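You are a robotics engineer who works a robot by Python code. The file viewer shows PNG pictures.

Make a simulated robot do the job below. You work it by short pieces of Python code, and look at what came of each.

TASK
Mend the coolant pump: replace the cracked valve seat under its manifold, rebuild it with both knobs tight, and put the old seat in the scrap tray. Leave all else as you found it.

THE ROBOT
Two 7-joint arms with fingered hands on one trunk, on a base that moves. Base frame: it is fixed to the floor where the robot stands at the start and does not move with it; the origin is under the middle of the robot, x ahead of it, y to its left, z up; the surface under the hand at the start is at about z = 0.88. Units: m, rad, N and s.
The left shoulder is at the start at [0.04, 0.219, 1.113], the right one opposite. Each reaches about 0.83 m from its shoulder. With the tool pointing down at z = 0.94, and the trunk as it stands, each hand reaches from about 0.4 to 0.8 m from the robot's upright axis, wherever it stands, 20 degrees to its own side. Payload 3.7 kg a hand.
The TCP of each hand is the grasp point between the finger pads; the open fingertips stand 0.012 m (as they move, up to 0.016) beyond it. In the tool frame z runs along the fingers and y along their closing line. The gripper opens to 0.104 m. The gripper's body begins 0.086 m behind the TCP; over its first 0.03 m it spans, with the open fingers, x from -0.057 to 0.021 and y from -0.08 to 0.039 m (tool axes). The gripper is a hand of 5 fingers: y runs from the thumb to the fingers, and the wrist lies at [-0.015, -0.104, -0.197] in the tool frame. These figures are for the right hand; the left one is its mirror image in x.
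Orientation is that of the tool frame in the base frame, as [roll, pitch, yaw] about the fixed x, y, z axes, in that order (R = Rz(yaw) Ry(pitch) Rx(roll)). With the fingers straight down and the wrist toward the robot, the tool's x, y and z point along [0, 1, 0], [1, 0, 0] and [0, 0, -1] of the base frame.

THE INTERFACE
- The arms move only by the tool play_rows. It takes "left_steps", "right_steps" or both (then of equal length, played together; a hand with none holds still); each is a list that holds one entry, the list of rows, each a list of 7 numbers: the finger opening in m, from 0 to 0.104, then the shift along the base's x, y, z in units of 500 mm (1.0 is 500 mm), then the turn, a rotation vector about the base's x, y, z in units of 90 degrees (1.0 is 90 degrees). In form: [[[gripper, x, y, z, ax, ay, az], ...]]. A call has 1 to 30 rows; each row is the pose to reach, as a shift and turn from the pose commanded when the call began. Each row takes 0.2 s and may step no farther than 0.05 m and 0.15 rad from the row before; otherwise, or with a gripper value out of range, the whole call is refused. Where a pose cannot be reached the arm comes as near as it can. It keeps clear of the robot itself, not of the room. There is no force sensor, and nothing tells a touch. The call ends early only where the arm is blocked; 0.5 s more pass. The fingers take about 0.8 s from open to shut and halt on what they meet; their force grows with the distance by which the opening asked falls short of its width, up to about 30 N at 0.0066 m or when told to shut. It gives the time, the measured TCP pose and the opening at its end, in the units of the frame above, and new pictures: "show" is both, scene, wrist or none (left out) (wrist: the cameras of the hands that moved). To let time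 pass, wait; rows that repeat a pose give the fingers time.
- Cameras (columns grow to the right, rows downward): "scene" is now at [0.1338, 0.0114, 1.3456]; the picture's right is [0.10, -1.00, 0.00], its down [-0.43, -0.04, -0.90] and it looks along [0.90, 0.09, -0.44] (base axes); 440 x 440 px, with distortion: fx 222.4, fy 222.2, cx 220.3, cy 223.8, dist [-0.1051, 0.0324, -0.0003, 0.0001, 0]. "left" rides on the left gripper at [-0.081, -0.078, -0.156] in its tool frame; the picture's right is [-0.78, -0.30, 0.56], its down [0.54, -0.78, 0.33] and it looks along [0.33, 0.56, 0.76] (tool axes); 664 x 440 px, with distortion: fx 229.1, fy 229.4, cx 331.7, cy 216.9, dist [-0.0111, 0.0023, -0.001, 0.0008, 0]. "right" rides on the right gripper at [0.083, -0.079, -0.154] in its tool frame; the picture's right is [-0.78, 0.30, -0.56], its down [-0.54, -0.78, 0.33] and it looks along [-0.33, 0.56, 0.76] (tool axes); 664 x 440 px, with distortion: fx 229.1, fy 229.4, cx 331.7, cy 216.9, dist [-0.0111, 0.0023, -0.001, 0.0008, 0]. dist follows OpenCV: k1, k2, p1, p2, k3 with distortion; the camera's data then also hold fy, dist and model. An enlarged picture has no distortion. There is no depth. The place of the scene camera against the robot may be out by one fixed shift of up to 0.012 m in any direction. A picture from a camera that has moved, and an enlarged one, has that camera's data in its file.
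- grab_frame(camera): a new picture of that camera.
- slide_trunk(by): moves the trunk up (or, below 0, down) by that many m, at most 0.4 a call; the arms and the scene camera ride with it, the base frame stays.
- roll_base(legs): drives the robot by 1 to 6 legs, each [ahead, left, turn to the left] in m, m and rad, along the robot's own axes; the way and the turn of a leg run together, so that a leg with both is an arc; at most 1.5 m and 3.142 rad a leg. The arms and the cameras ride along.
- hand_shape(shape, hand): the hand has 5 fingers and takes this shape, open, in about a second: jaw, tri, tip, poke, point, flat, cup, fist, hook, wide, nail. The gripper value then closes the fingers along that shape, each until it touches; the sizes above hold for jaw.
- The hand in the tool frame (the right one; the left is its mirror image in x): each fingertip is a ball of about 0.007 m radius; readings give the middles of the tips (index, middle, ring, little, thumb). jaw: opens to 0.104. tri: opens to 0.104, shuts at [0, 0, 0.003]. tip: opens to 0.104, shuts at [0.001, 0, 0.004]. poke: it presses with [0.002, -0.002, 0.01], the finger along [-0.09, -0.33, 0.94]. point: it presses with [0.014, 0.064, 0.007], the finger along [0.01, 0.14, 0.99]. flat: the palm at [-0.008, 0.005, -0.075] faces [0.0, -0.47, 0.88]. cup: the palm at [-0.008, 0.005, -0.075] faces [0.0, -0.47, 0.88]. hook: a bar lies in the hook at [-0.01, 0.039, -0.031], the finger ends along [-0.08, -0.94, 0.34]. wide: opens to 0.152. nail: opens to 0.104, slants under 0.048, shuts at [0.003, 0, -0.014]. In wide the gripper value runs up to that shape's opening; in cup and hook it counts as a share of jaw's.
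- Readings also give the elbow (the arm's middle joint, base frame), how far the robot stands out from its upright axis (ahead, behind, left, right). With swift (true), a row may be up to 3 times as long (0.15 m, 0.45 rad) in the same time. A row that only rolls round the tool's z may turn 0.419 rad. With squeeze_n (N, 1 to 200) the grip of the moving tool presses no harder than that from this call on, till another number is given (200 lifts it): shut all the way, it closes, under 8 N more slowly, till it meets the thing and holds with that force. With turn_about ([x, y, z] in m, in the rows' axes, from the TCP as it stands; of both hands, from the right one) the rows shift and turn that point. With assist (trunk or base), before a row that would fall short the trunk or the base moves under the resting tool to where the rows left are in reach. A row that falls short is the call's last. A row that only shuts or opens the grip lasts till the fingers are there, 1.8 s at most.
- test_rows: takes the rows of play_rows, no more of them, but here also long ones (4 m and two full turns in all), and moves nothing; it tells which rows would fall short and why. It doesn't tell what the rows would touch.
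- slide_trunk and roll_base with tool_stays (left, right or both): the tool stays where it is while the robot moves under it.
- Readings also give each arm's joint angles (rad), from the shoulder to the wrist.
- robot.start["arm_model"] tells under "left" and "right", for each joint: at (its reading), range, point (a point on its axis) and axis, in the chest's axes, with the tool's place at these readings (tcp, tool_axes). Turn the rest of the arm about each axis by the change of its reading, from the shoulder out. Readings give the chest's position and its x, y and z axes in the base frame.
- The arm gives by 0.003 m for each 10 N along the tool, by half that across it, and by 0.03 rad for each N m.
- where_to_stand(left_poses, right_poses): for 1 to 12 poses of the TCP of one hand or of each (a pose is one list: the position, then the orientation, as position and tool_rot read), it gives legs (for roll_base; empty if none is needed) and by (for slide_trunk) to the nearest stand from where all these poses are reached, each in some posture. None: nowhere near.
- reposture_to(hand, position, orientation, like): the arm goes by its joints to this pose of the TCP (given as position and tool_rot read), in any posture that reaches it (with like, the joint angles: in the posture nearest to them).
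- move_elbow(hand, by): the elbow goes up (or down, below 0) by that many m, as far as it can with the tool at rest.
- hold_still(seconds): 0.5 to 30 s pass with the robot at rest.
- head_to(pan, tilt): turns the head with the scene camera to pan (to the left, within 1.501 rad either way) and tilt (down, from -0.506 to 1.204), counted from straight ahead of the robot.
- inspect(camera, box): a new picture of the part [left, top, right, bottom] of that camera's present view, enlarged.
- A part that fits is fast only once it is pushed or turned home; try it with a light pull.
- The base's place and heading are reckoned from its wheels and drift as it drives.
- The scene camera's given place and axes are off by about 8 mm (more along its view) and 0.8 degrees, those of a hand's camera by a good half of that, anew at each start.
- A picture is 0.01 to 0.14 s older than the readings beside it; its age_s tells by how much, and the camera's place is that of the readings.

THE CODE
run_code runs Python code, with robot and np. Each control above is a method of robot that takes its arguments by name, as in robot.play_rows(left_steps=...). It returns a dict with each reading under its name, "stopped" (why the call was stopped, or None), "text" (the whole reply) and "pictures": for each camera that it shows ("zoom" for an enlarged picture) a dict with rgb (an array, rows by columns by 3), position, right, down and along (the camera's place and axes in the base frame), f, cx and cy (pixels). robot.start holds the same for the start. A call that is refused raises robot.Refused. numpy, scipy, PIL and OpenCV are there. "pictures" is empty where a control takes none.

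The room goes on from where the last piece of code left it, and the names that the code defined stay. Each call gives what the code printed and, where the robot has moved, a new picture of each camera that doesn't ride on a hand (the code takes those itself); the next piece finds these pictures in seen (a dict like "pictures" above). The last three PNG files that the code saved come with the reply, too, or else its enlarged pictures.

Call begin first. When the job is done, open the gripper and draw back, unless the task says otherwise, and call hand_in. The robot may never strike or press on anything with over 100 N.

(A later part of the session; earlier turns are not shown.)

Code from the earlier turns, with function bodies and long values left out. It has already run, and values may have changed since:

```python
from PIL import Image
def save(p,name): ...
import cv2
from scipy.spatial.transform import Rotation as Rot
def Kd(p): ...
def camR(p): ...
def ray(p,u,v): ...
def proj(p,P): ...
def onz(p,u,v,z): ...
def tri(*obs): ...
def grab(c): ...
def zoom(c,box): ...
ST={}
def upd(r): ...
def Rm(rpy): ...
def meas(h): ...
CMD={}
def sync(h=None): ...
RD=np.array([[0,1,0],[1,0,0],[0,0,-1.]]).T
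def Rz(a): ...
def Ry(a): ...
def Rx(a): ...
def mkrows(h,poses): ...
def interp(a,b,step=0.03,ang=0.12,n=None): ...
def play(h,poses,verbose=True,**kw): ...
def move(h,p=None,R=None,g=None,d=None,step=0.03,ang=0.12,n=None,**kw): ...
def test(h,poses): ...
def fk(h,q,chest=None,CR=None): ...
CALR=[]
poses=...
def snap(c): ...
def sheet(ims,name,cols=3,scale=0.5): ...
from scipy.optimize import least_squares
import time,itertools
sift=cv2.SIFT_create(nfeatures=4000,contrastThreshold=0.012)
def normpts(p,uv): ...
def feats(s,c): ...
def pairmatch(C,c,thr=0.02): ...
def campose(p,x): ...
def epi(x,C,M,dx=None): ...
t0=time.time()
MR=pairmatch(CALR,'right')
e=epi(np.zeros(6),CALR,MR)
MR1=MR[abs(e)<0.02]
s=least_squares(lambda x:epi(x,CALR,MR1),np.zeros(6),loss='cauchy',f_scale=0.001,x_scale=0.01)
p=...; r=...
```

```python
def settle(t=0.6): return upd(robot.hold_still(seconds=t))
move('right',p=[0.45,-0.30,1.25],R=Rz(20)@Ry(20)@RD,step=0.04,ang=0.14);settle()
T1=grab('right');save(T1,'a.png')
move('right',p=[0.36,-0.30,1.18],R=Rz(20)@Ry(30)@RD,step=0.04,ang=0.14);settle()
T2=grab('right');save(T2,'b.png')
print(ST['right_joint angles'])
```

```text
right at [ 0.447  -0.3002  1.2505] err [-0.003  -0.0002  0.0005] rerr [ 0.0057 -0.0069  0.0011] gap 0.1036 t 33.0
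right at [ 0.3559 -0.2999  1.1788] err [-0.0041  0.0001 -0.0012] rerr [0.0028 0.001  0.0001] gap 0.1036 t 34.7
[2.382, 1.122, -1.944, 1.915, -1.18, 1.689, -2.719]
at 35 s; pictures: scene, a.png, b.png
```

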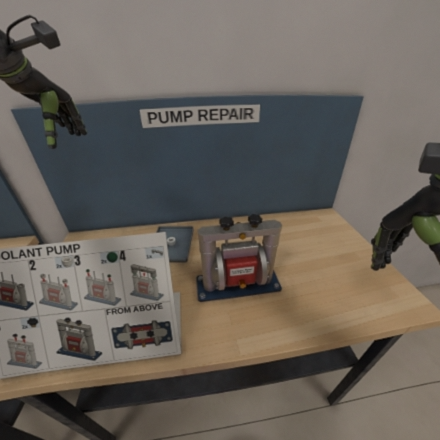

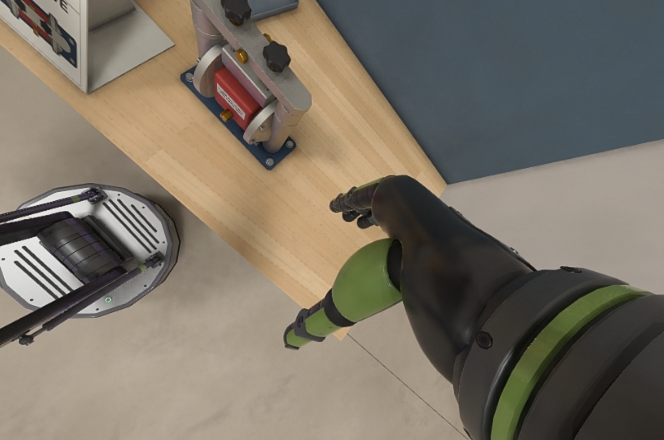

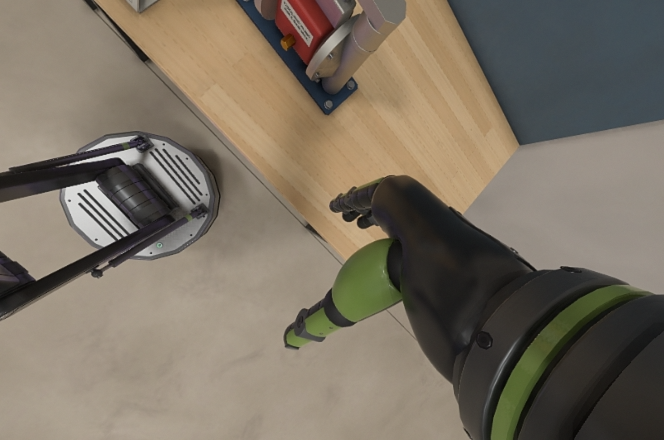

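```python
move('right',p=[0.45,-0.25,1.28],R=RD,step=0.04,ang=0.14)
import re
def rng(h,P,pre=RD):
    out=[]
    for sgn in (1,-1):
        poses=[(np.array(P),Rz(sgn*a)@pre,0.08) for a in range(0,181,10)]
        t=test(h,poses);m=re.search(r'\(row (\d+): ([^;]*)',t)
        out.append((sgn*(int(m.group(1))-2)*10,m.group(2)[:22]) if m else sgn*180)
    return out
for dx in (0.1,0.15):
  for dy in (0,0.06):
    for P in ([0.59,-0.08,1.13],[0.58,-0.005,1.13],[0.57,0.06,1.08]):
        print(dx,dy,P,rng('right',np.array(P)-[dx,dy,0]))
```

```text
right at [ 0.4466 -0.2472  1.2815] err [-0.0034  0.0028  0.0015] rerr [-0.001  -0.0016  0.0012] gap 0.1036 t 36.7
0.1 0 [0.59, -0.08, 1.13] [(50, 'joint 7 at its end (1 '), (-150, 'joint 3, 6 at its end ')]
0.1 0 [0.58, -0.005, 1.13] [(60, 'joint 7 at its end (1 '), (-120, 'the arm would meet the')]
0.1 0 [0.57, 0.06, 1.08] [(70, 'joint 7 at its end (1 '), (-100, 'the arm would meet the')]
0.1 0.06 [0.59, -0.08, 1.13] [(50, 'joint 7 at its end (1 '), -180]
0.1 0.06 [0.58, -0.005, 1.13] [(60, 'joint 7 at its end (1 '), -180]
0.1 0.06 [0.57, 0.06, 1.08] [(60, 'joint 7 at its end (1 '), -180]
0.15 0 [0.59, -0.08, 1.13] [(60, 'joint 7 at its end (1 '), -180]
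0.15 0 [0.58, -0.005, 1.13] [(70, 'joint 7 at its end (1 '), -180]
0.15 0 [0.57, 0.06, 1.08] [(70, 'joint 7 at its end (1 '), -180]
0.15 0.06 [0.59, -0.08, 1.13] [(50, 'joint 7 at its end (1 '), -180]
0.15 0.06 [0.58, -0.005, 1.13] [(60, 'joint 7 at its end (1 '), -180]
0.15 0.06 [0.57, 0.06, 1.08] [(70, 'joint 7 at its end (1 '), -180]
at 37 s; pictures: scene
```

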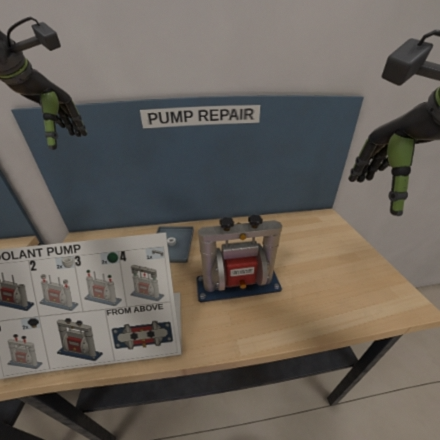

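```python
move('left',p=[0.45,0.33,1.36],R=RD,step=0.04)
r=upd(robot.roll_base(legs=[[0.14,0.02,0.0]]));print(r['text'])
settle();sync()
r=upd(robot.head_to(pan=-0.1,tilt=0.65))
```

```text
left at [0.4465 0.3305 1.3626] err [-0.0035  0.0005  0.0026] rerr [-0.001   0.0006 -0.0008] gap 0.1036 t 39.0
clock: 41.0
left_position: [0.5861, 0.353, 1.362]
left_tool_rot: [-3.139, 0.001, 1.574]
left_finger_gap: 0.1036
left_shape: jaw
left_fingertips: [[-0.0062, 0.0584, 0.0034], [0.0111, 0.059, 0.0041], [0.0281, 0.0598, -0.0002], [0.0426, 0.0568, -0.0198], [0.0002, -0.0592, 0.0028]]
left_joint angles: [2.173, 0.977, -1.211, 1.527, 1.532, -1.888, 0.539]
left_elbow: [0.3334, 0.4931, 1.3392]
right_position: [0.5877, -0.2259, 1.28]
right_tool_rot: [-3.141, 0.001, 1.578]
right_finger_gap: 0.1036
right_shape: jaw
right_fingertips: [[0.0061, 0.0586, 0.0034], [-0.0108, 0.0591, 0.0042], [-0.0279, 0.0592, 0.0004], [-0.0431, 0.0568, -0.0195], [-0.0001, -0.059, 0.002]]
right_joint angles: [2.51, 0.974, -1.871, 1.866, -1.431, 1.47, -2.285]
right_elbow: [0.3009, -0.4509, 1.3734]
trunk travel left (down, up): [-0.46, 0.011]
robot x, y, heading: [0.1404, 0.0188, 0.006]
stands out: [0.524, 0.297, 0.544, 0.543]
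chest position: [0.1445, 0.0215, 1.222]
chest axes: [[1.0, 0.003, -0.003], [-0.003, 1.0, -0.0004], [0.003, 0.0004, 1.0]]
head pan, tilt: [-0.002, 0.599]
at 43 s; pictures: scene
```

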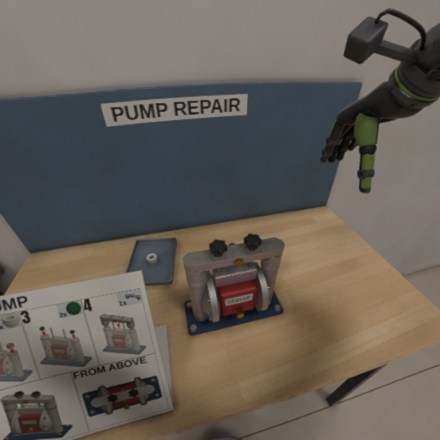

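```python
poses=[([0.60,-0.20,1.25],Rz(0)),([0.58,-0.12,1.23],Rz(40)),([0.62,-0.10,1.23],Rz(30)@Ry(15)),([0.64,-0.14,1.22],Rz(0)@Ry(20)),([0.62,-0.16,1.22],Rz(0)@Rx(20)),([0.62,-0.2,1.22],Rz(-30)@Rx(15)),([0.58,-0.18,1.22],Rz(-65)),([0.55,-0.14,1.23],Rz(-100)),([0.56,-0.10,1.23],Rz(-70)@Ry(-15)),([0.60,-0.08,1.23],Rz(-30)@Ry(-20)),([0.58,-0.05,1.23],Rz(0)@Ry(-30)),([0.58,-0.16,1.22],Rz(0)@Rx(-20)),([0.56,-0.08,1.22],Rz(35)@Ry(-20)),([0.52,-0.2,1.2],Rz(20)@Ry(-35))]
t=test('right',[(np.array(p),R@RD,0.104) for p,R in poses]);print(t)
if 'every row' in t:
    CALR=[]
    for p,R in poses:
        move('right',p=p,R=R@RD,step=0.04,ang=0.14,verbose=False);settle(1.0)
        CALR.append(snap('right'))
    sheet([c['full']['rgb'] for c in CALR],'a.png',cols=4,scale=0.5)
    for c,(pp,RR) in zip(CALR,poses):
        p=c['full'];print(c['R'].T@(p['position']-c['P']),Rot.from_matrix(c['R'].T@camR(p)).as_rotvec(),c['P']-pp)
```

```text
right hand would fall short: row 14 (row 14: joint 4 at its end (1 is at the shoulder); short by 0.054 m and 0.157 rad; the last pose is in reach with the trunk moved by -0.1 m; with assist the robot looks for a place from which the rows are in reach)
right fingertips at the last pose, as now bent (base frame): [[0.563, -0.177, 1.232], [0.57, -0.192, 1.232], [0.574, -0.209, 1.235], [0.567, -0.227, 1.249], [0.475, -0.215, 1.165]]
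at 43 s; pictures: scene
```

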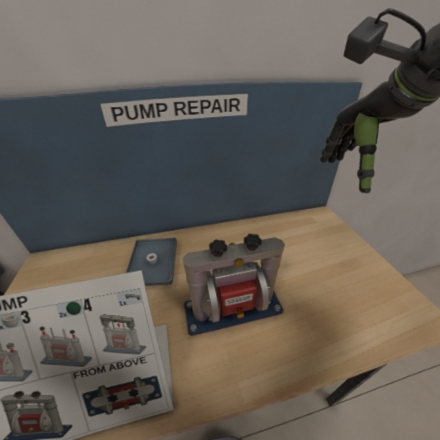

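```python
poses=poses[:-1]
CALR=[]
for p,R in poses:
    r=move('right',p=p,R=R@RD,step=0.04,ang=0.14,verbose=False)
    if r['stopped']: break
    settle(1.0)
    CALR.append(snap('right'))
sheet([c['full']['rgb'] for c in CALR],'a.png',cols=4,scale=0.5)
for c,(pp,RR) in zip(CALR,poses):
    p=c['full'];print(c['R'].T@(p['position']-c['P']),Rot.from_matrix(c['R'].T@camR(p)).as_rotvec(),c['P']-pp)
```

```text
[ 0.0826 -0.0785 -0.1539] [-0.6762  0.6709  2.5044] [-0.0016 -0.0004 -0.0001]
[ 0.0817 -0.0807 -0.1553] [-0.6691  0.6743  2.5071] [-0.0012  0.0016  0.0012]
[ 0.0828 -0.0779 -0.1553] [-0.6713  0.6705  2.5091] [-0.0007  0.0005  0.0002]
[ 0.0834 -0.0772 -0.1546] [-0.6736  0.6693  2.5087] [-0.0005  0.0004  0.0025]
[ 0.082  -0.0784 -0.1547] [-0.6729  0.6717  2.506 ] [-0.001  -0.0008  0.0004]
[ 0.0836 -0.0793 -0.1543] [-0.6743  0.6732  2.5057] [-0.0005  0.      0.0014]
[ 0.0823 -0.0773 -0.1556] [-0.6737  0.6717  2.5085] [-0.0026  0.0028 -0.0004]
[ 0.0823 -0.0778 -0.1559] [-0.6737  0.6709  2.5083] [-0.0003  0.002  -0.0004]
[ 0.0823 -0.0786 -0.1535] [-0.6742  0.6722  2.5052] [-0.0001  0.0016  0.001 ]
[ 0.0821 -0.0772 -0.1549] [-0.674   0.672   2.5064] [-0.0015  0.0028 -0.0005]
[ 0.0831 -0.0794 -0.1525] [-0.6715  0.6737  2.5084] [-0.0009  0.0012  0.0016]
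[ 0.0833 -0.0788 -0.1541] [-0.6749  0.6731  2.5052] [-0.0005  0.0031  0.0014]
[ 0.0819 -0.0784 -0.1532] [-0.6731  0.6683  2.5045] [-0.0019  0.0018  0.002 ]
at 75 s; pictures: scene, a.png
```

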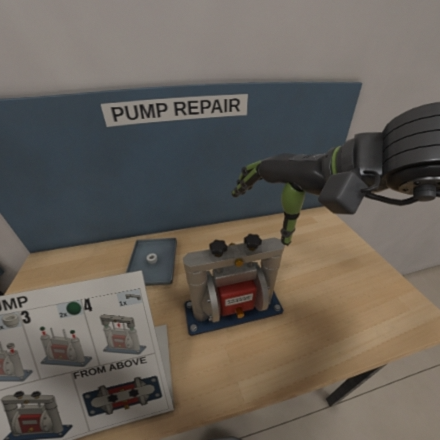

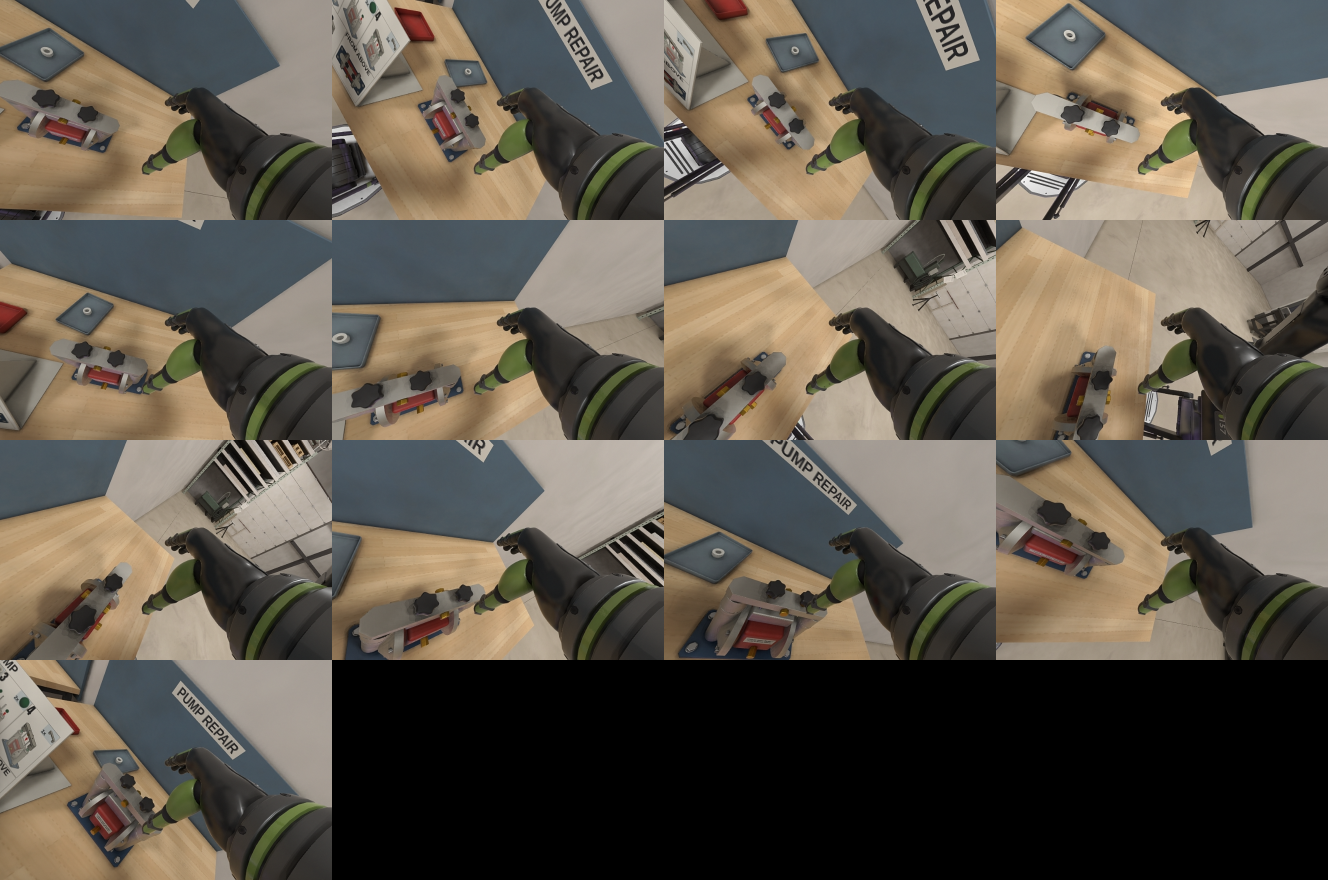

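```python
def warp(p,O,Rc,origin,ex,ey,W,H,res):
    # rectified image on plane origin+ex*u*res+ey*v*res
    u,v=np.meshgrid(np.arange(W),np.arange(H))
    P=np.array(origin)+u[...,None]*res*np.array(ex)+v[...,None]*res*np.array(ey)
    Q=(P-O)@Rc; K,d=Kd(p)
    x=Q[...,0]/Q[...,2];y=Q[...,1]/Q[...,2];r2=x*x+y*y
    f=1+d[0]*r2+d[1]*r2*r2
    xd=x*f+2*d[2]*x*y+d[3]*(r2+2*x*x);yd=y*f+d[2]*(r2+2*y*y)+2*d[3]*x*y
    mx=(K[0,0]*xd+K[0,2]).astype(np.float32);my=(K[1,1]*yd+K[1,2]).astype(np.float32)
    im=np.asarray(p['rgb']).astype(np.uint8)
    ok=(Q[...,2]>0.01)&(mx>=0)&(my>=0)&(mx<im.shape[1]-1)&(my<im.shape[0]-1)
    return cv2.remap(im,mx,my,cv2.INTER_CUBIC),ok
def planematch(C,x,z0=0.88,org=(0.95,0.5),W=1200,H=650):
    ims=[];res=0.001;o3=np.array([*org,z0]);ex=np.array([0,-1,0.]);ey=np.array([-1,0,0.])
    for s in C:
        O,Rc=campose(s['full'],x);im=np.zeros((H,W,3),np.uint8);okk=np.zeros((H,W),bool)
        for z in s['z']:
            w,ok=warp(z,O,Rc,o3,ex,ey,W,H,res);im[ok]=w[ok];okk|=ok
        f=im.astype(float);wood=(f[...,0]>f[...,2]*1.25)&(f[...,1]>f[...,2]*1.1)&(f[...,0]>f[...,1]*1.08)&(f[...,0]<f[...,1]*1.5)&(f[...,0]>90)&okk
        wood=cv2.morphologyEx(wood.astype(np.uint8),cv2.MORPH_CLOSE,np.ones((3,3)))
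        g=np.log(f.mean(2)+5).astype(np.float32);g=cv2.GaussianBlur(g,(0,0),1.0)-cv2.GaussianBlur(g,(0,0),5)
        ims.append((g,cv2.erode(wood,np.ones((71,71))),im,O,Rc))
    M=[];hw=28;sr=14
    for i,j in itertools.combinations(range(len(C)),2):
        gi,wi,_,Oi,Ri=ims[i];gj,wj,_,Oj,Rj=ims[j]
        for v in range(50,H-50,45):
            for u in range(50,W-50,45):
                if not(wi[v,u] and wj[v,u]): continue
                cc=cv2.matchTemplate(gj[v-hw-sr:v+hw+sr+1,u-hw-sr:u+hw+sr+1],gi[v-hw:v+hw+1,u-hw:u+hw+1],cv2.TM_CCOEFF_NORMED)
                b,a=np.unravel_index(cc.argmax(),cc.shape)
                if cc[b,a]<0.7 or not(0<a<2*sr and 0<b<2*sr): continue
                n=cc[b-1:b+2,a-1:a+2];gr=np.array([n[1,2]-n[1,0],n[2,1]-n[0,1]])/2
                Hs=np.array([[n[1,2]-2*n[1,1]+n[1,0],(n[2,2]+n[0,0]-n[0,2]-n[2,0])/4],[0,n[2,1]-2*n[1,1]+n[0,1]]]);Hs[1,0]=Hs[0,1]
                if np.linalg.eigvalsh(-Hs)[0]<0.015: continue
                dd=-np.linalg.solve(Hs,gr)
                Pi=o3+res*(u*ex+v*ey);Pj=o3+res*((u+a-sr+dd[0])*ex+(v+b-sr+dd[1])*ey)
                qi=(Pi-Oi)@Ri;qj=(Pj-Oj)@Rj
                M.append((i,j,*(qi[:2]/qi[2]),*(qj[:2]/qj[2])))
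    return np.array(M),ims
t0=time.time()
MP,ims=planematch(CALR,np.zeros(6));print(len(MP),time.time()-t0)
print(np.bincount(MP[:,:2].astype(int).ravel()))
sheet([i[2] for i in ims[:6]],'a.png',cols=2,scale=0.5)
MR=pairmatch(CALR,'right');e=epi(np.zeros(6),CALR,MR);MR1=MR[abs(e)<0.02];print(len(MR1))
```

```text
1665 9.123202323913574
[356 147 169 243 240 326 359 291 351 307  96 373  72]
1880
at 75 s; pictures: a.png
```

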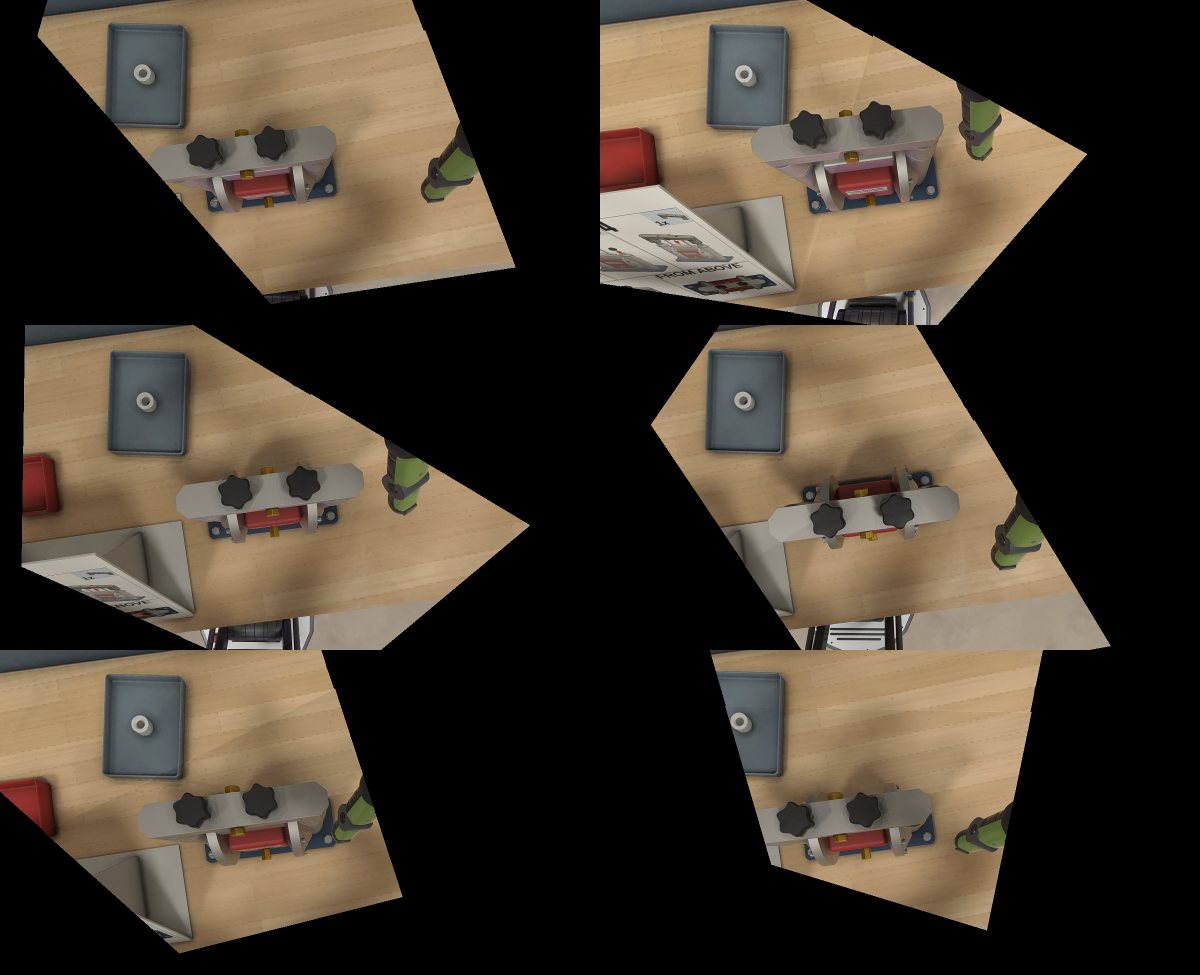

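```python
def planeres(x,z,C,M,dx=None):
    cp=[campose(s['z'][0],x if dx is None else x+dx[k]) for k,s in enumerate(C)]
    O=np.array([a for a,b in cp]);RR=np.array([b for a,b in cp])
    i=M[:,0].astype(int);j=M[:,1].astype(int)
    a=np.einsum('nij,nj->ni',RR[i],np.c_[M[:,2:4],np.ones(len(M))]);b=np.einsum('nij,nj->ni',RR[j],np.c_[M[:,4:6],np.ones(len(M))])
    A=O[i]+a*((z-O[i][:,2])/a[:,2])[:,None];B=O[j]+b*((z-O[j][:,2])/b[:,2])[:,None]
    return (A-B)[:,:2].ravel()
def calib(C,MP,ME,sp=0.0006,sr=0.0012):
    n=len(C)
    def f(v):
        x=v[:6];z=v[6];dx=v[7:].reshape(n,6)
        a=planeres(x,z,C,MP,dx)/0.0004;b=epi(x,C,ME,dx)/0.0007
        rob=lambda r:np.sign(r)*np.sqrt(np.log1p(r*r))
        return np.r_[rob(a)*0.7,rob(b)*0.7,(dx/np.array([sp]*3+[sr]*3)).ravel()]
    s0=least_squares(lambda v:planeres(v[:6],v[6],C,MP),np.r_[np.zeros(6),0.88],loss='soft_l1',f_scale=0.001,x_scale=0.01)
    print('rigid',s0.x,np.percentile(abs(s0.fun),[50,90]))
    s=least_squares(f,np.r_[s0.x,np.zeros(6*n)],x_scale=0.001,max_nfev=40)
    v=s.x;dx=v[7:].reshape(n,6)
    cov=np.linalg.inv(s.jac.T@s.jac)
    print('x',v[:7],'sd',np.sqrt(np.diag(cov))[:7])
    print('plane res',np.percentile(abs(planeres(v[:6],v[6],C,MP,dx)),[50,90])*1e3,'epi',np.percentile(abs(epi(v[:6],C,ME,dx)),[50,75])*1e3)
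    print(np.round(dx*1e3,1))
    return v[:6],v[6],dx
XR,ZT,dxR=calib(CALR,MP,MR1)
MP,ims=planematch(CALR,XR,ZT);print(len(MP))
XR,ZT,dxR=calib(CALR,MP,MR1)
```

```text
rigid [ 0.0083 -0.0003 -0.0027  0.0062  0.0011 -0.0072  0.8774] [0.0006 0.0015]
x [ 0.0075 -0.0003 -0.0032  0.0074  0.003  -0.008   0.8797] sd [0.0005 0.0005 0.001  0.0008 0.0007 0.0009 0.0013]
plane res [0.0869 0.2378] epi [0.4327 1.397 ]
[[ 0.1 -0.5 -0.6  0.8 -0.4  0.1]
 [-0.7 -0.5  0.6 -1.7  1.  -0.9]
 [ 0.4  0.2 -0.  -0.3  0.8 -0.3]
 [-0.7  0.6  1.  -0.6 -0.5  1.3]
 [-0.1 -0.2 -0.2  0.8 -0.5  1.7]
 [ 0.7 -0.  -0.1  0.9 -1.   0.1]
 [-0.3 -0.  -0.5 -0.5 -0.1  0. ]
 [-0.6 -0.1 -0.2  0.6  0.8 -1.2]
 [ 0.5 -0.1 -0.2  1.  -0.9  0.4]
 [-0.2  0.3  0.2 -1.1 -0.2  0.3]
 [ 0.5 -0.1 -0.8 -0.4  0.5 -2.6]
 [ 0.4  0.   0.4  0.4  0.9 -1.4]
 [ 0.   0.4  0.5  0.3 -0.4  2.5]]
1838
rigid [ 0.0078 -0.0002 -0.0027  0.0061  0.0022 -0.0068  0.8774] [0.0005 0.0015]
x [ 0.0075 -0.0001 -0.0031  0.0077  0.003  -0.0082  0.8797] sd [0.0005 0.0005 0.001  0.0008 0.0007 0.0009 0.0013]
plane res [0.0855 0.2296] epi [0.4271 1.3981]
[[ 0.2 -0.5 -0.6  0.7 -0.5  0.1]
 [-0.6 -0.5  0.6 -1.8  0.9 -1. ]
 [ 0.4  0.2 -0.  -0.4  0.6 -0.4]
 [-0.7  0.7  1.  -0.6 -0.6  1.3]
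 [-0.1 -0.2 -0.3  0.6 -0.5  1.7]
 [ 0.7 -0.  -0.1  0.8 -0.9  0.2]
 [-0.3  0.  -0.4 -0.3  0.1  0.1]
 [-0.7 -0.  -0.1  0.9  1.  -1. ]
 [ 0.6 -0.1 -0.1  1.1 -0.9  0.5]
 [-0.3  0.2  0.2 -1.3  0.1 -0.1]
 [ 0.6 -0.1 -0.8 -0.5  0.3 -2.5]
 [ 0.2  0.   0.3  0.3  1.2 -1.4]
 [ 0.1  0.4  0.4  0.2 -0.6  2.6]]
at 75 s; pictures: none, as the robot has not moved
```

```python
XC={'right':XR,'left':np.zeros(6)}
def fix(p,c,extra=0):
    q=dict(p);O,R=campose(p,XC[c]+extra);q['position']=O;q['right'],q['down'],q['along']=R.T;return q
# mount in tool frame
def mount(C,c):
    t=np.mean([s['R'].T@(fix(s['full'],c)['position']-s['P']) for s in C],0)
    R=Rot.from_matrix([s['R'].T@camR(fix(s['full'],c)) for s in C]).mean().as_matrix();return t,R
MT={'right':mount(CALR,'right')};print(MT)
V=[[fix(z,'right',dxR[k]) for z in s['z']] for k,s in enumerate(CALR)]
def rect(views,c,z,half=(0.15,0.08),res=0.0004):
    W=int(2*half[0]/res);H=int(2*half[1]/res);im=np.zeros((H,W,3),np.uint8)
    for p in views:
        w,ok=warp(p,p['position'],camR(p),[c[0]+half[1],c[1]+half[0],z],[0,-1,0],[-1,0,0],W,H,res);im[ok]=w[ok]
    return im
def knobcent(views,guess,z):
    half=(0.034,0.034);res=0.0003
    im=rect(views,guess,z,half,res).astype(float)
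    m=((im.max(2)<80)&(np.ptp(im,axis=2)<14)&(im.max(2)>0)).astype(np.uint8)
    m=cv2.morphologyEx(m,cv2.MORPH_OPEN,np.ones((7,7)))
    cs,_=cv2.findContours(m,cv2.RETR_EXTERNAL,cv2.CHAIN_APPROX_NONE)
    c=max(cs,key=cv2.contourArea);mm=cv2.moments(c);u,v=mm['m10']/mm['m00'],mm['m01']/mm['m00']
    im=im.astype(np.uint8).copy();cv2.drawContours(im,[c],-1,(0,255,0),1)
    return np.array([guess[0]+half[1]-v*res,guess[1]+half[0]-u*res,z]),im
def trirays(O,P):
    A=np.zeros((3,3));b=np.zeros(3)
    for o,p in zip(O,P):
        w=(p-o)/np.linalg.norm(p-o);M=np.eye(3)-np.outer(w,w);A+=M;b+=M@o
    X=np.linalg.solve(A,b);return X,np.array([np.linalg.norm(np.cross(X-o,(p-o)/np.linalg.norm(p-o))) for o,p in zip(O,P)])
allim=[];KN=[]
for g in ([0.58,-0.002],[0.59,-0.08]):
    O=[];P=[]
    for k in [0,1,2,3,4,5,8,9,11,12]:
        c,im=knobcent(V[k],g,1.12);O.append(V[k][0]['position']);P.append(c);allim.append(im)
    X,e=trirays(O,P);print(X,e*1e3);KN.append(X)
sheet(allim,'a.png',cols=5,scale=1)
```

```text
{'right': (array([ 0.0778, -0.0778, -0.1611]), array([[-0.7709, -0.5437, -0.3319],
       [ 0.3009, -0.7701,  0.5625],
       [-0.5614,  0.3337,  0.7572]]))}
[ 0.5904 -0.0077  1.1207] [0.8884 0.6241 0.5956 0.4453 0.7739 1.0236 2.017  0.8439 1.0407 1.7508]
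[ 0.6018 -0.0811  1.1176] [0.6978 0.3373 0.7481 1.8933 1.5856 1.0897 2.2993 2.0516 1.244  1.5642]
at 75 s; pictures: a.png
```

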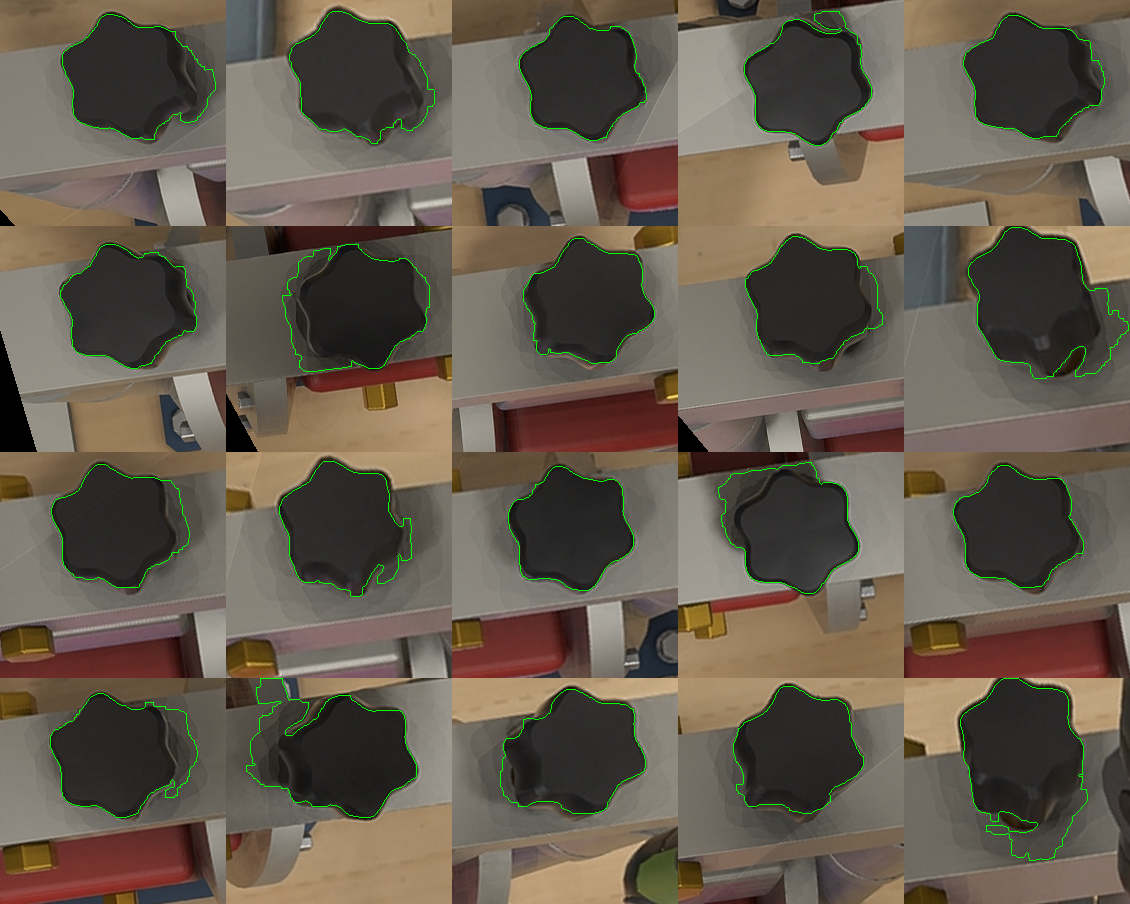

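```python
sheet([rect(V[k],[0.595,-0.045],1.10,(0.14,0.05),0.00025) for k in (2,3,12)],'a.png',cols=1,scale=1)
sheet([rect(V[k],[0.595,-0.045],1.10,(0.14,0.05),0.00025) for k in (4,8,9)],'b.png',cols=1,scale=1)
```

```text
at 75 s; pictures: a.png, b.png
```

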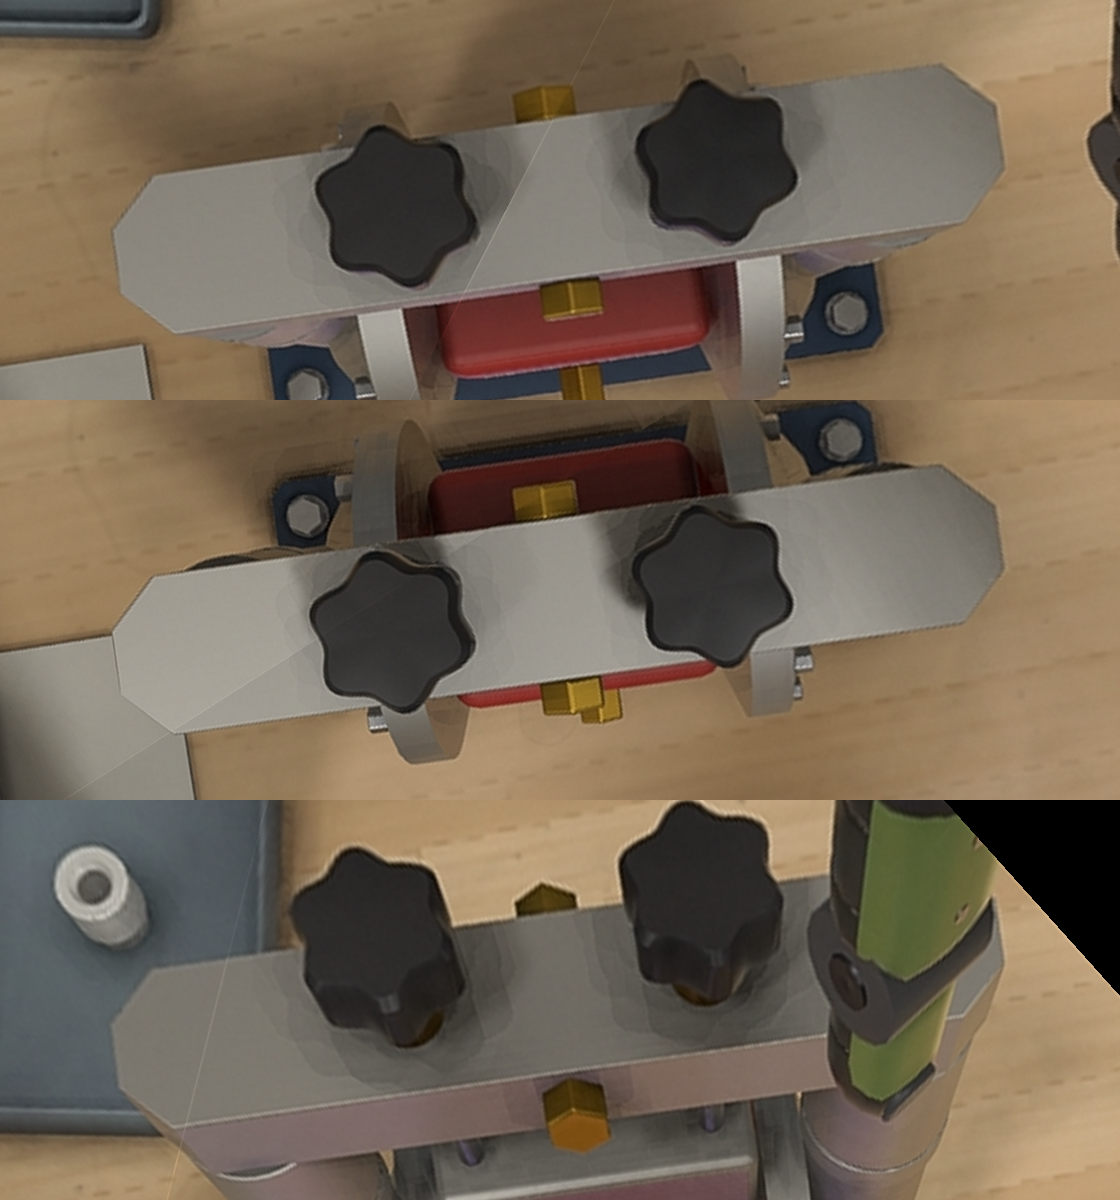

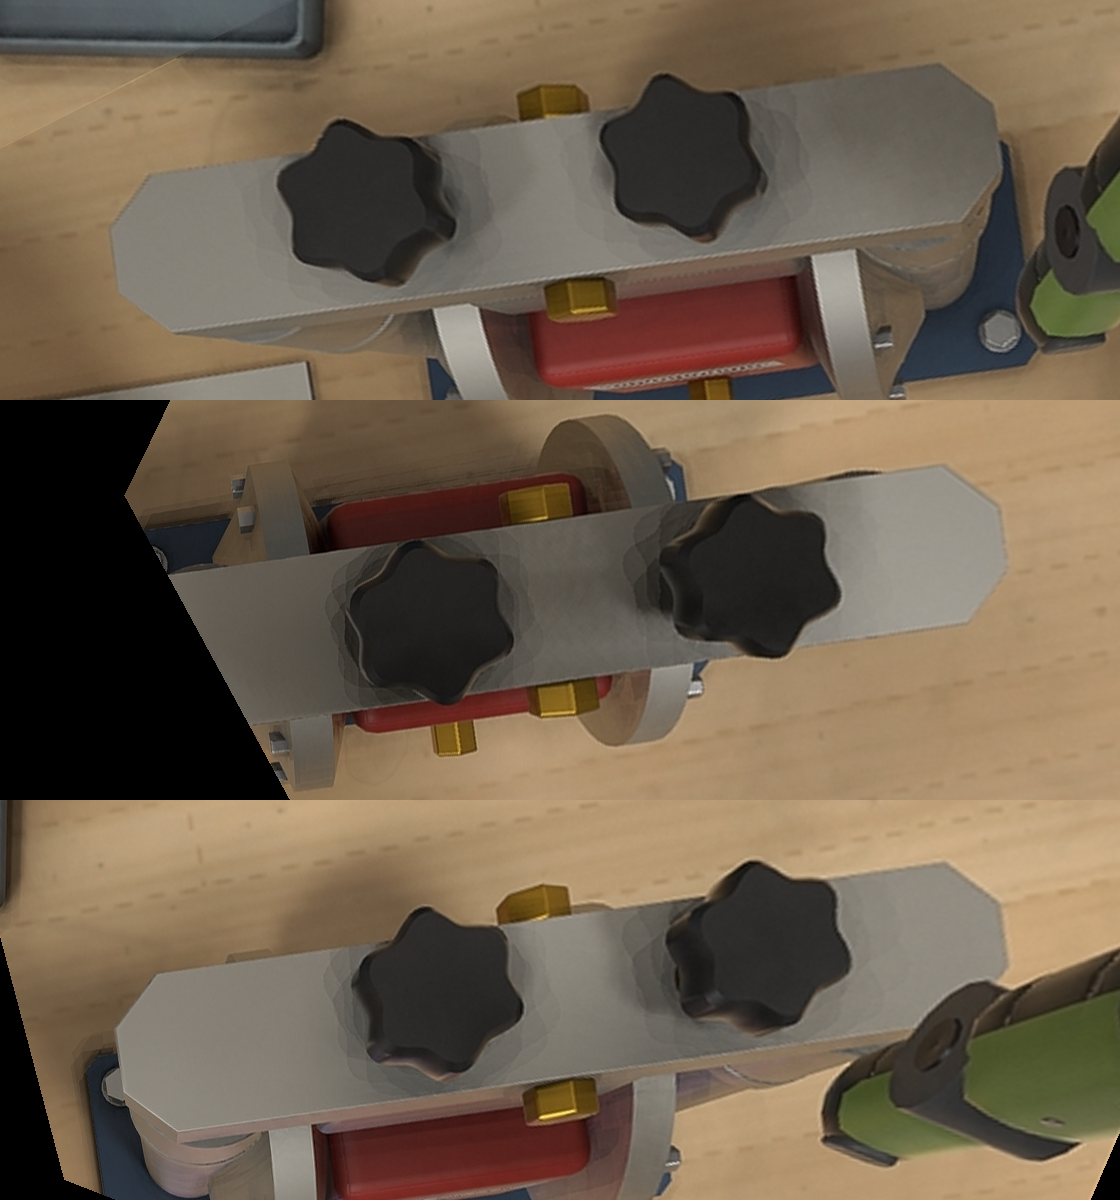

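```python
def unrect(u,v,c=[0.595,-0.045],z=1.10,half=(0.14,0.05),res=0.00025): return np.array([c[0]+half[1]-v*res,c[1]+half[0]-u*res,z])
pk={2:[(155,175),(112,230),(120,290),(176,333),(940,64),(996,104),(1005,167),(963,223)],
3:[(155,176),(112,230),(121,291),(176,333),(939,64),(995,105),(1004,168),(962,223)],
12:[(152,170),(110,224),(119,286),(175,327),None,None,None,None],
4:[(152,174),(109,228),(117,290),(173,332),(937,63),(993,104),(1001,167),(960,222)],
8:[None]*4+[(942,64),(998,105),(1007,167),(966,223)],
9:[(158,173),(115,228),(123,290),(179,331),(944,63),(999,103),None,None]}
CN=[]
for i in range(8):
    ks=[k for k in pk if pk[k][i]]
    X,e=trirays([V[k][0]['position'] for k in ks],[unrect(*pk[k][i]) for k in ks]);CN.append(X);print(X,e*1e3)
CN=np.array(CN);PC=CN.mean(0);ax=CN[:4].mean(0)-CN[4:].mean(0);PYAW=np.degrees(np.arctan2(-ax[0],ax[1]));print(PC,PYAW)
RP=Rz(PYAW);print((CN-PC)@RP)
for uv in ([(396,205),(392,232),(366,202),(430,222),(437,190),(378,146)],[(717,160),(713,186),(683,157),(751,176),(758,147),(701,102)]):
    X,e=trirays([V[k][0]['position'] for k in (2,3,4,8,9,12)],[unrect(*a) for a in uv]);print(X,(X-PC)@RP,e*1e3)
# side view rectified on the pump's mid plane
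def side(views,c,R,half=(0.13,0.07),res=0.00025):
    W=int(2*half[0]/res);H=int(2*half[1]/res);im=np.zeros((H,W,3),np.uint8)
    for p in views:
        w,ok=warp(p,p['position'],camR(p),np.array(c)+R[:,1]*half[0]+np.array([0,0,half[1]]),-R[:,1],[0,0,-1],W,H,res);im[ok]=w[ok]
    return im
sheet([side(V[k],PC-[0,0,0.02],RP) for k in (12,10)],'a.png',cols=1,scale=1)
```

```text
[0.601  0.0556 1.102 ] [0.1167 0.1535 0.241  0.0697 0.1496]
[0.5875 0.0662 1.102 ] [0.2794 0.1892 0.0093 0.1678 0.0684]
[0.5723 0.0642 1.1018] [0.1115 0.2674 0.077  0.2429 0.172 ]
[0.5619 0.0503 1.102 ] [0.2575 0.2135 0.1851 0.1547 0.0352]
[ 0.6287 -0.1394  1.1018] [0.1727 0.2796 0.1061 0.1042 0.2804]
[ 0.6186 -0.1533  1.1017] [0.1276 0.1533 0.106  0.0489 0.0414]
[ 0.603  -0.1554  1.1019] [0.2236 0.1024 0.2513 0.1608]
[ 0.5892 -0.1451  1.1019] [0.2344 0.2357 0.0861 0.1048]
[ 0.5953 -0.0446  1.1019] 8.009555772648179
[[ 0.0196  0.0984  0.0001]
 [ 0.0078  0.1108  0.0001]
 [-0.0076  0.111  -0.0001]
 [-0.0198  0.0986  0.0001]
 [ 0.0199 -0.0985 -0.0001]
 [ 0.0079 -0.1109 -0.0002]
 [-0.0078 -0.1108  0.    ]
 [-0.02   -0.0986  0.    ]]
[ 0.5902 -0.0078  1.1235] [0.     0.0372 0.0216] [0.5037 0.5326 0.2571 0.3975 0.7478 0.6037]
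[ 0.6006 -0.0813  1.1229] [ 0.0001 -0.037   0.021 ] [0.5399 0.3971 0.4268 0.2897 0.3592 0.5565]
at 75 s; pictures: a.png
```

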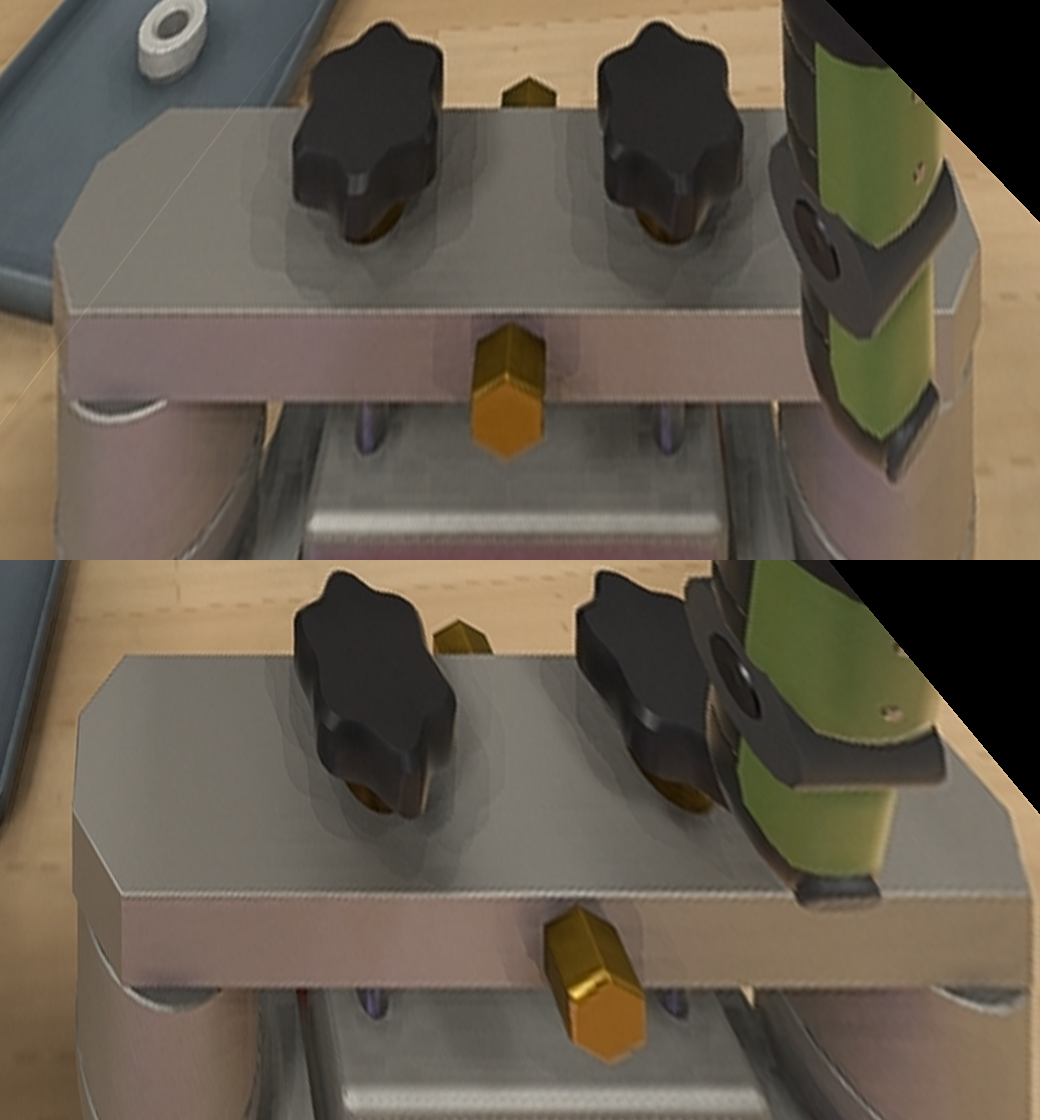

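```python
KL=PC+RP@[0,0.0372,0];KR=PC+RP@[0,-0.0372,0]
move('right',p=[0.60,-0.25,1.22],R=RD,step=0.04,ang=0.14)
out=[]
for sh in ('tri','tip','jaw'):
    upd(robot.hand_shape(shape=sh,hand='right'))
    for g in (0.06,0.032):
        move('right',g=g,verbose=False);print(sh,g,ST['right_finger_gap'],ST['right_fingertips'])
    z=fix(zoom('right',[230,160,430,360]),'right');im=np.array(z['rgb']).astype(np.uint8).copy()
    P,R=meas('right');t,Rc=MT['right'];zz=dict(z);zz['position']=t;zz['right'],zz['down'],zz['along']=Rc.T
    for f in ST['right_fingertips']:
        uv=proj(zz,f);dd=(np.array(f)-t)@Rc[:,2];cv2.circle(im,tuple(int(a) for a in uv),int(z['f']*0.007/dd),(255,0,0),1)
    out.append(im)
    move('right',g=0.104,verbose=False)
sheet(out,'a.png',cols=2,scale=1)
```

```text
right at [ 0.6002 -0.2484  1.2171] err [ 0.0002  0.0016 -0.0029] rerr [-0.003  -0.0016 -0.0008] gap 0.1036 t 76.7
tri 0.06 0.0583 [[0.0088, 0.0374, 0.0043], [-0.0081, 0.0378, 0.0042], [-0.0247, -0.0072, -0.0552], [-0.036, -0.0076, -0.0624], [-0.0002, -0.0372, 0.0031]]
tri 0.032 0.0341 [[0.0078, 0.0229, 0.0033], [-0.0088, 0.0233, 0.0028], [-0.0247, -0.0072, -0.0552], [-0.0378, -0.0086, -0.0613], [-0.0005, -0.023, 0.0017]]
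tip 0.06 0.0619 [[-0.0002, 0.0368, 0.0039], [-0.0086, -0.0029, -0.047], [-0.0247, -0.0072, -0.0552], [-0.0365, -0.0087, -0.0616], [0.0001, -0.0384, 0.0022]]
tip 0.032 0.0294 [[0.0, 0.0231, 0.0043], [-0.0083, -0.0038, -0.0473], [-0.0247, -0.0072, -0.0552], [-0.0366, -0.008, -0.0623], [-0.0004, -0.0236, 0.0024]]
jaw 0.06 0.0606 [[0.0061, 0.037, 0.0031], [-0.0109, 0.0373, 0.0035], [-0.0271, 0.0374, 0.0014], [-0.0433, 0.0398, -0.012], [-0.0001, -0.0379, 0.0032]]
jaw 0.032 0.0304 [[0.0059, 0.0219, 0.0045], [-0.0111, 0.0233, 0.004], [-0.0277, 0.0239, 0.0011], [-0.0429, 0.0261, -0.0114], [0.0005, -0.023, 0.0032]]
at 103 s; pictures: scene, a.png
```

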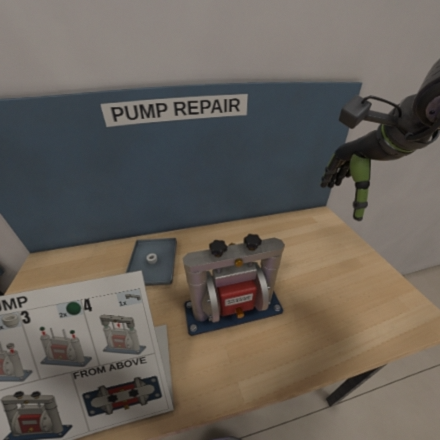

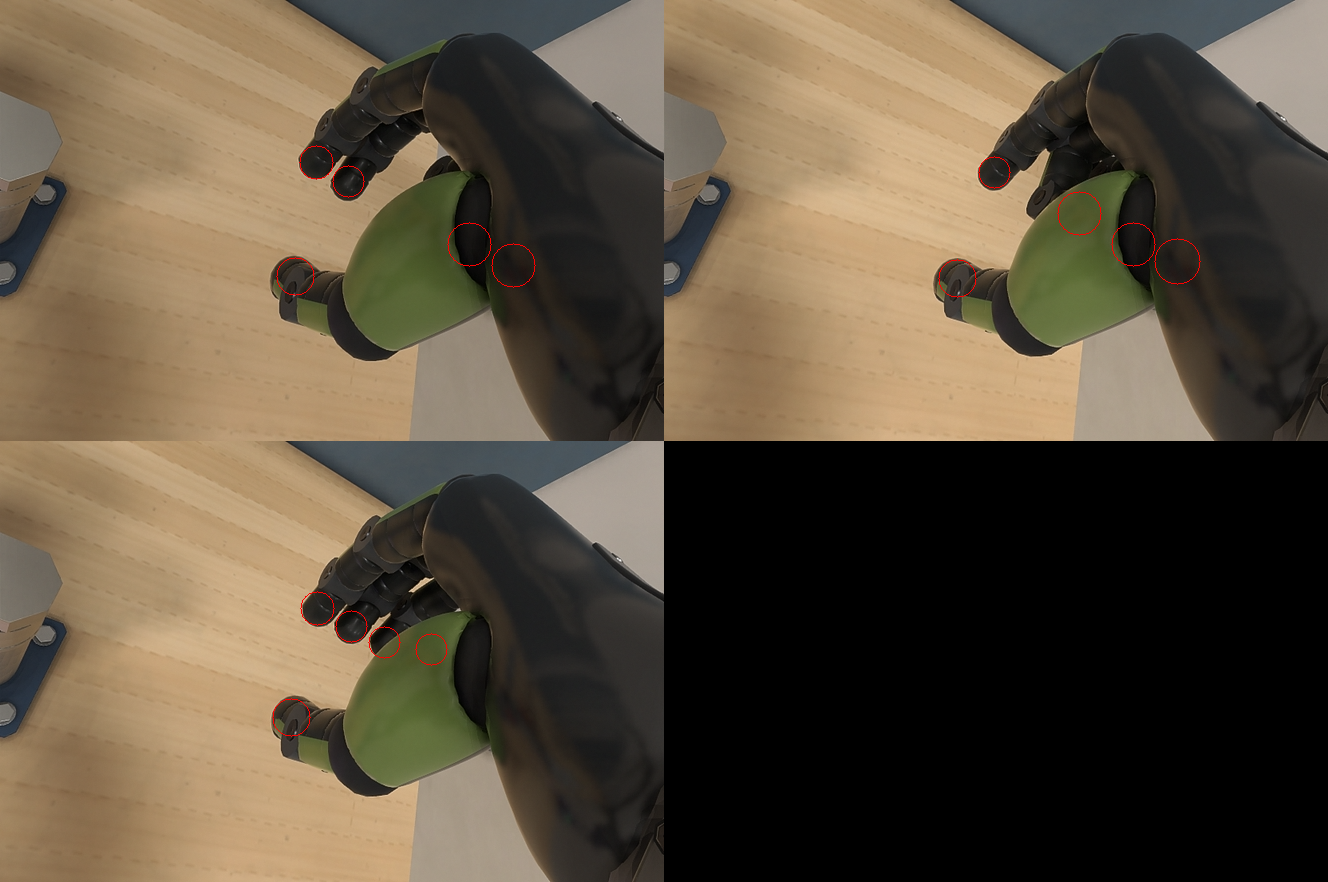

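```python
upd(robot.hand_shape(shape='tri',hand='right'))
def est(h):
    P,R=meas(h)
    if h not in MT: return P,R
    p=fix(grab(h),h);t,Rc=MT[h];R2=camR(p)@Rc.T;P2=p['position']-R2@t
    return (P+P2)/2,Rot.from_matrix([R,R2]).mean().as_matrix()
BIAS={'right':np.zeros(3),'left':np.zeros(3)}
def goto(h,p,R,g=None,it=1,tol=0.0005,verbose=True,**kw):
    p=np.array(p,float)
    for i in range(it+1):
        r=move(h,p=p-BIAS[h],R=R,g=g,verbose=False,**kw)
        if r['stopped']: return r
        settle(0.5);P,Re=est(h);e=P-p
        if np.linalg.norm(e)<tol or i==it: break
        BIAS[h]=BIAS[h]+e*0.8
    if verbose: print(h,'goto err',e*1e3,'rot',Rot.from_matrix(Re@R.T).as_rotvec()*1e3,'bias',BIAS[h]*1e3,'gap',ST[h+'_finger_gap'])
    return r
for a in (41.5,-18.5,-78.5,-18.5,41.5,-78.5):
    move('right',p=KR+[0,0,0.07],R=Rz(a)@RD,g=0.056,verbose=False,ang=0.14);settle(0.5)
    P,R=est('right');print(a,(P-CMD['right'][0])*1e3,(meas('right')[0]-CMD['right'][0])*1e3,Rot.from_matrix(R@CMD['right'][1].T).as_rotvec()*1e3,ST['right_joint angles'],ST['chest position'])
save(grab('right'),'a.png')
```

```text
41.5 [-1.4577  0.7939  0.7023] [-1.2871  0.6303  0.4079] [-2.9544  0.7732 -4.133 ] [2.262, 0.778, -1.937, 1.93, -1.328, 0.941, -2.719] [0.1417, 0.0206, 1.2229]
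-18.5 [-1.0257  0.8941  2.179 ] [-0.5871  0.8303  2.2079] [ 0.0526 -1.2791  1.2383] [2.47, 0.449, -2.108, 1.97, -1.513, 1.286, -1.436] [0.1418, 0.0224, 1.2222]
-78.5 [-0.4193  2.1022  0.6569] [-0.5871  1.5303  0.5079] [-2.0679 -0.9505 -0.48  ] [2.388, 0.12, -2.169, 1.562, -1.127, 1.752, -0.703] [0.1421, 0.0229, 1.2218]
-18.5 [-0.2593  0.0157  0.0927] [-0.2871  0.5303  0.5079] [-3.9289 -4.223  -1.8476] [2.419, 0.471, -2.049, 1.97, -1.552, 1.346, -1.429] [0.1416, 0.0212, 1.2221]
41.5 [ 0.0224 -0.0116  0.6   ] [0.0129 0.3303 0.1079] [-0.1642 -1.0788 -0.1402] [2.217, 0.794, -1.88, 1.93, -1.353, 0.974, -2.719] [0.1417, 0.0208, 1.2222]
-78.5 [-0.3272  0.9226  1.4609] [-0.3871  0.9303  1.4079] [-2.2398  1.192  -0.9948] [2.384, 0.124, -2.164, 1.557, -1.131, 1.759, -0.707] [0.1426, 0.0218, 1.2216]
at 124 s; pictures: scene, a.png
```

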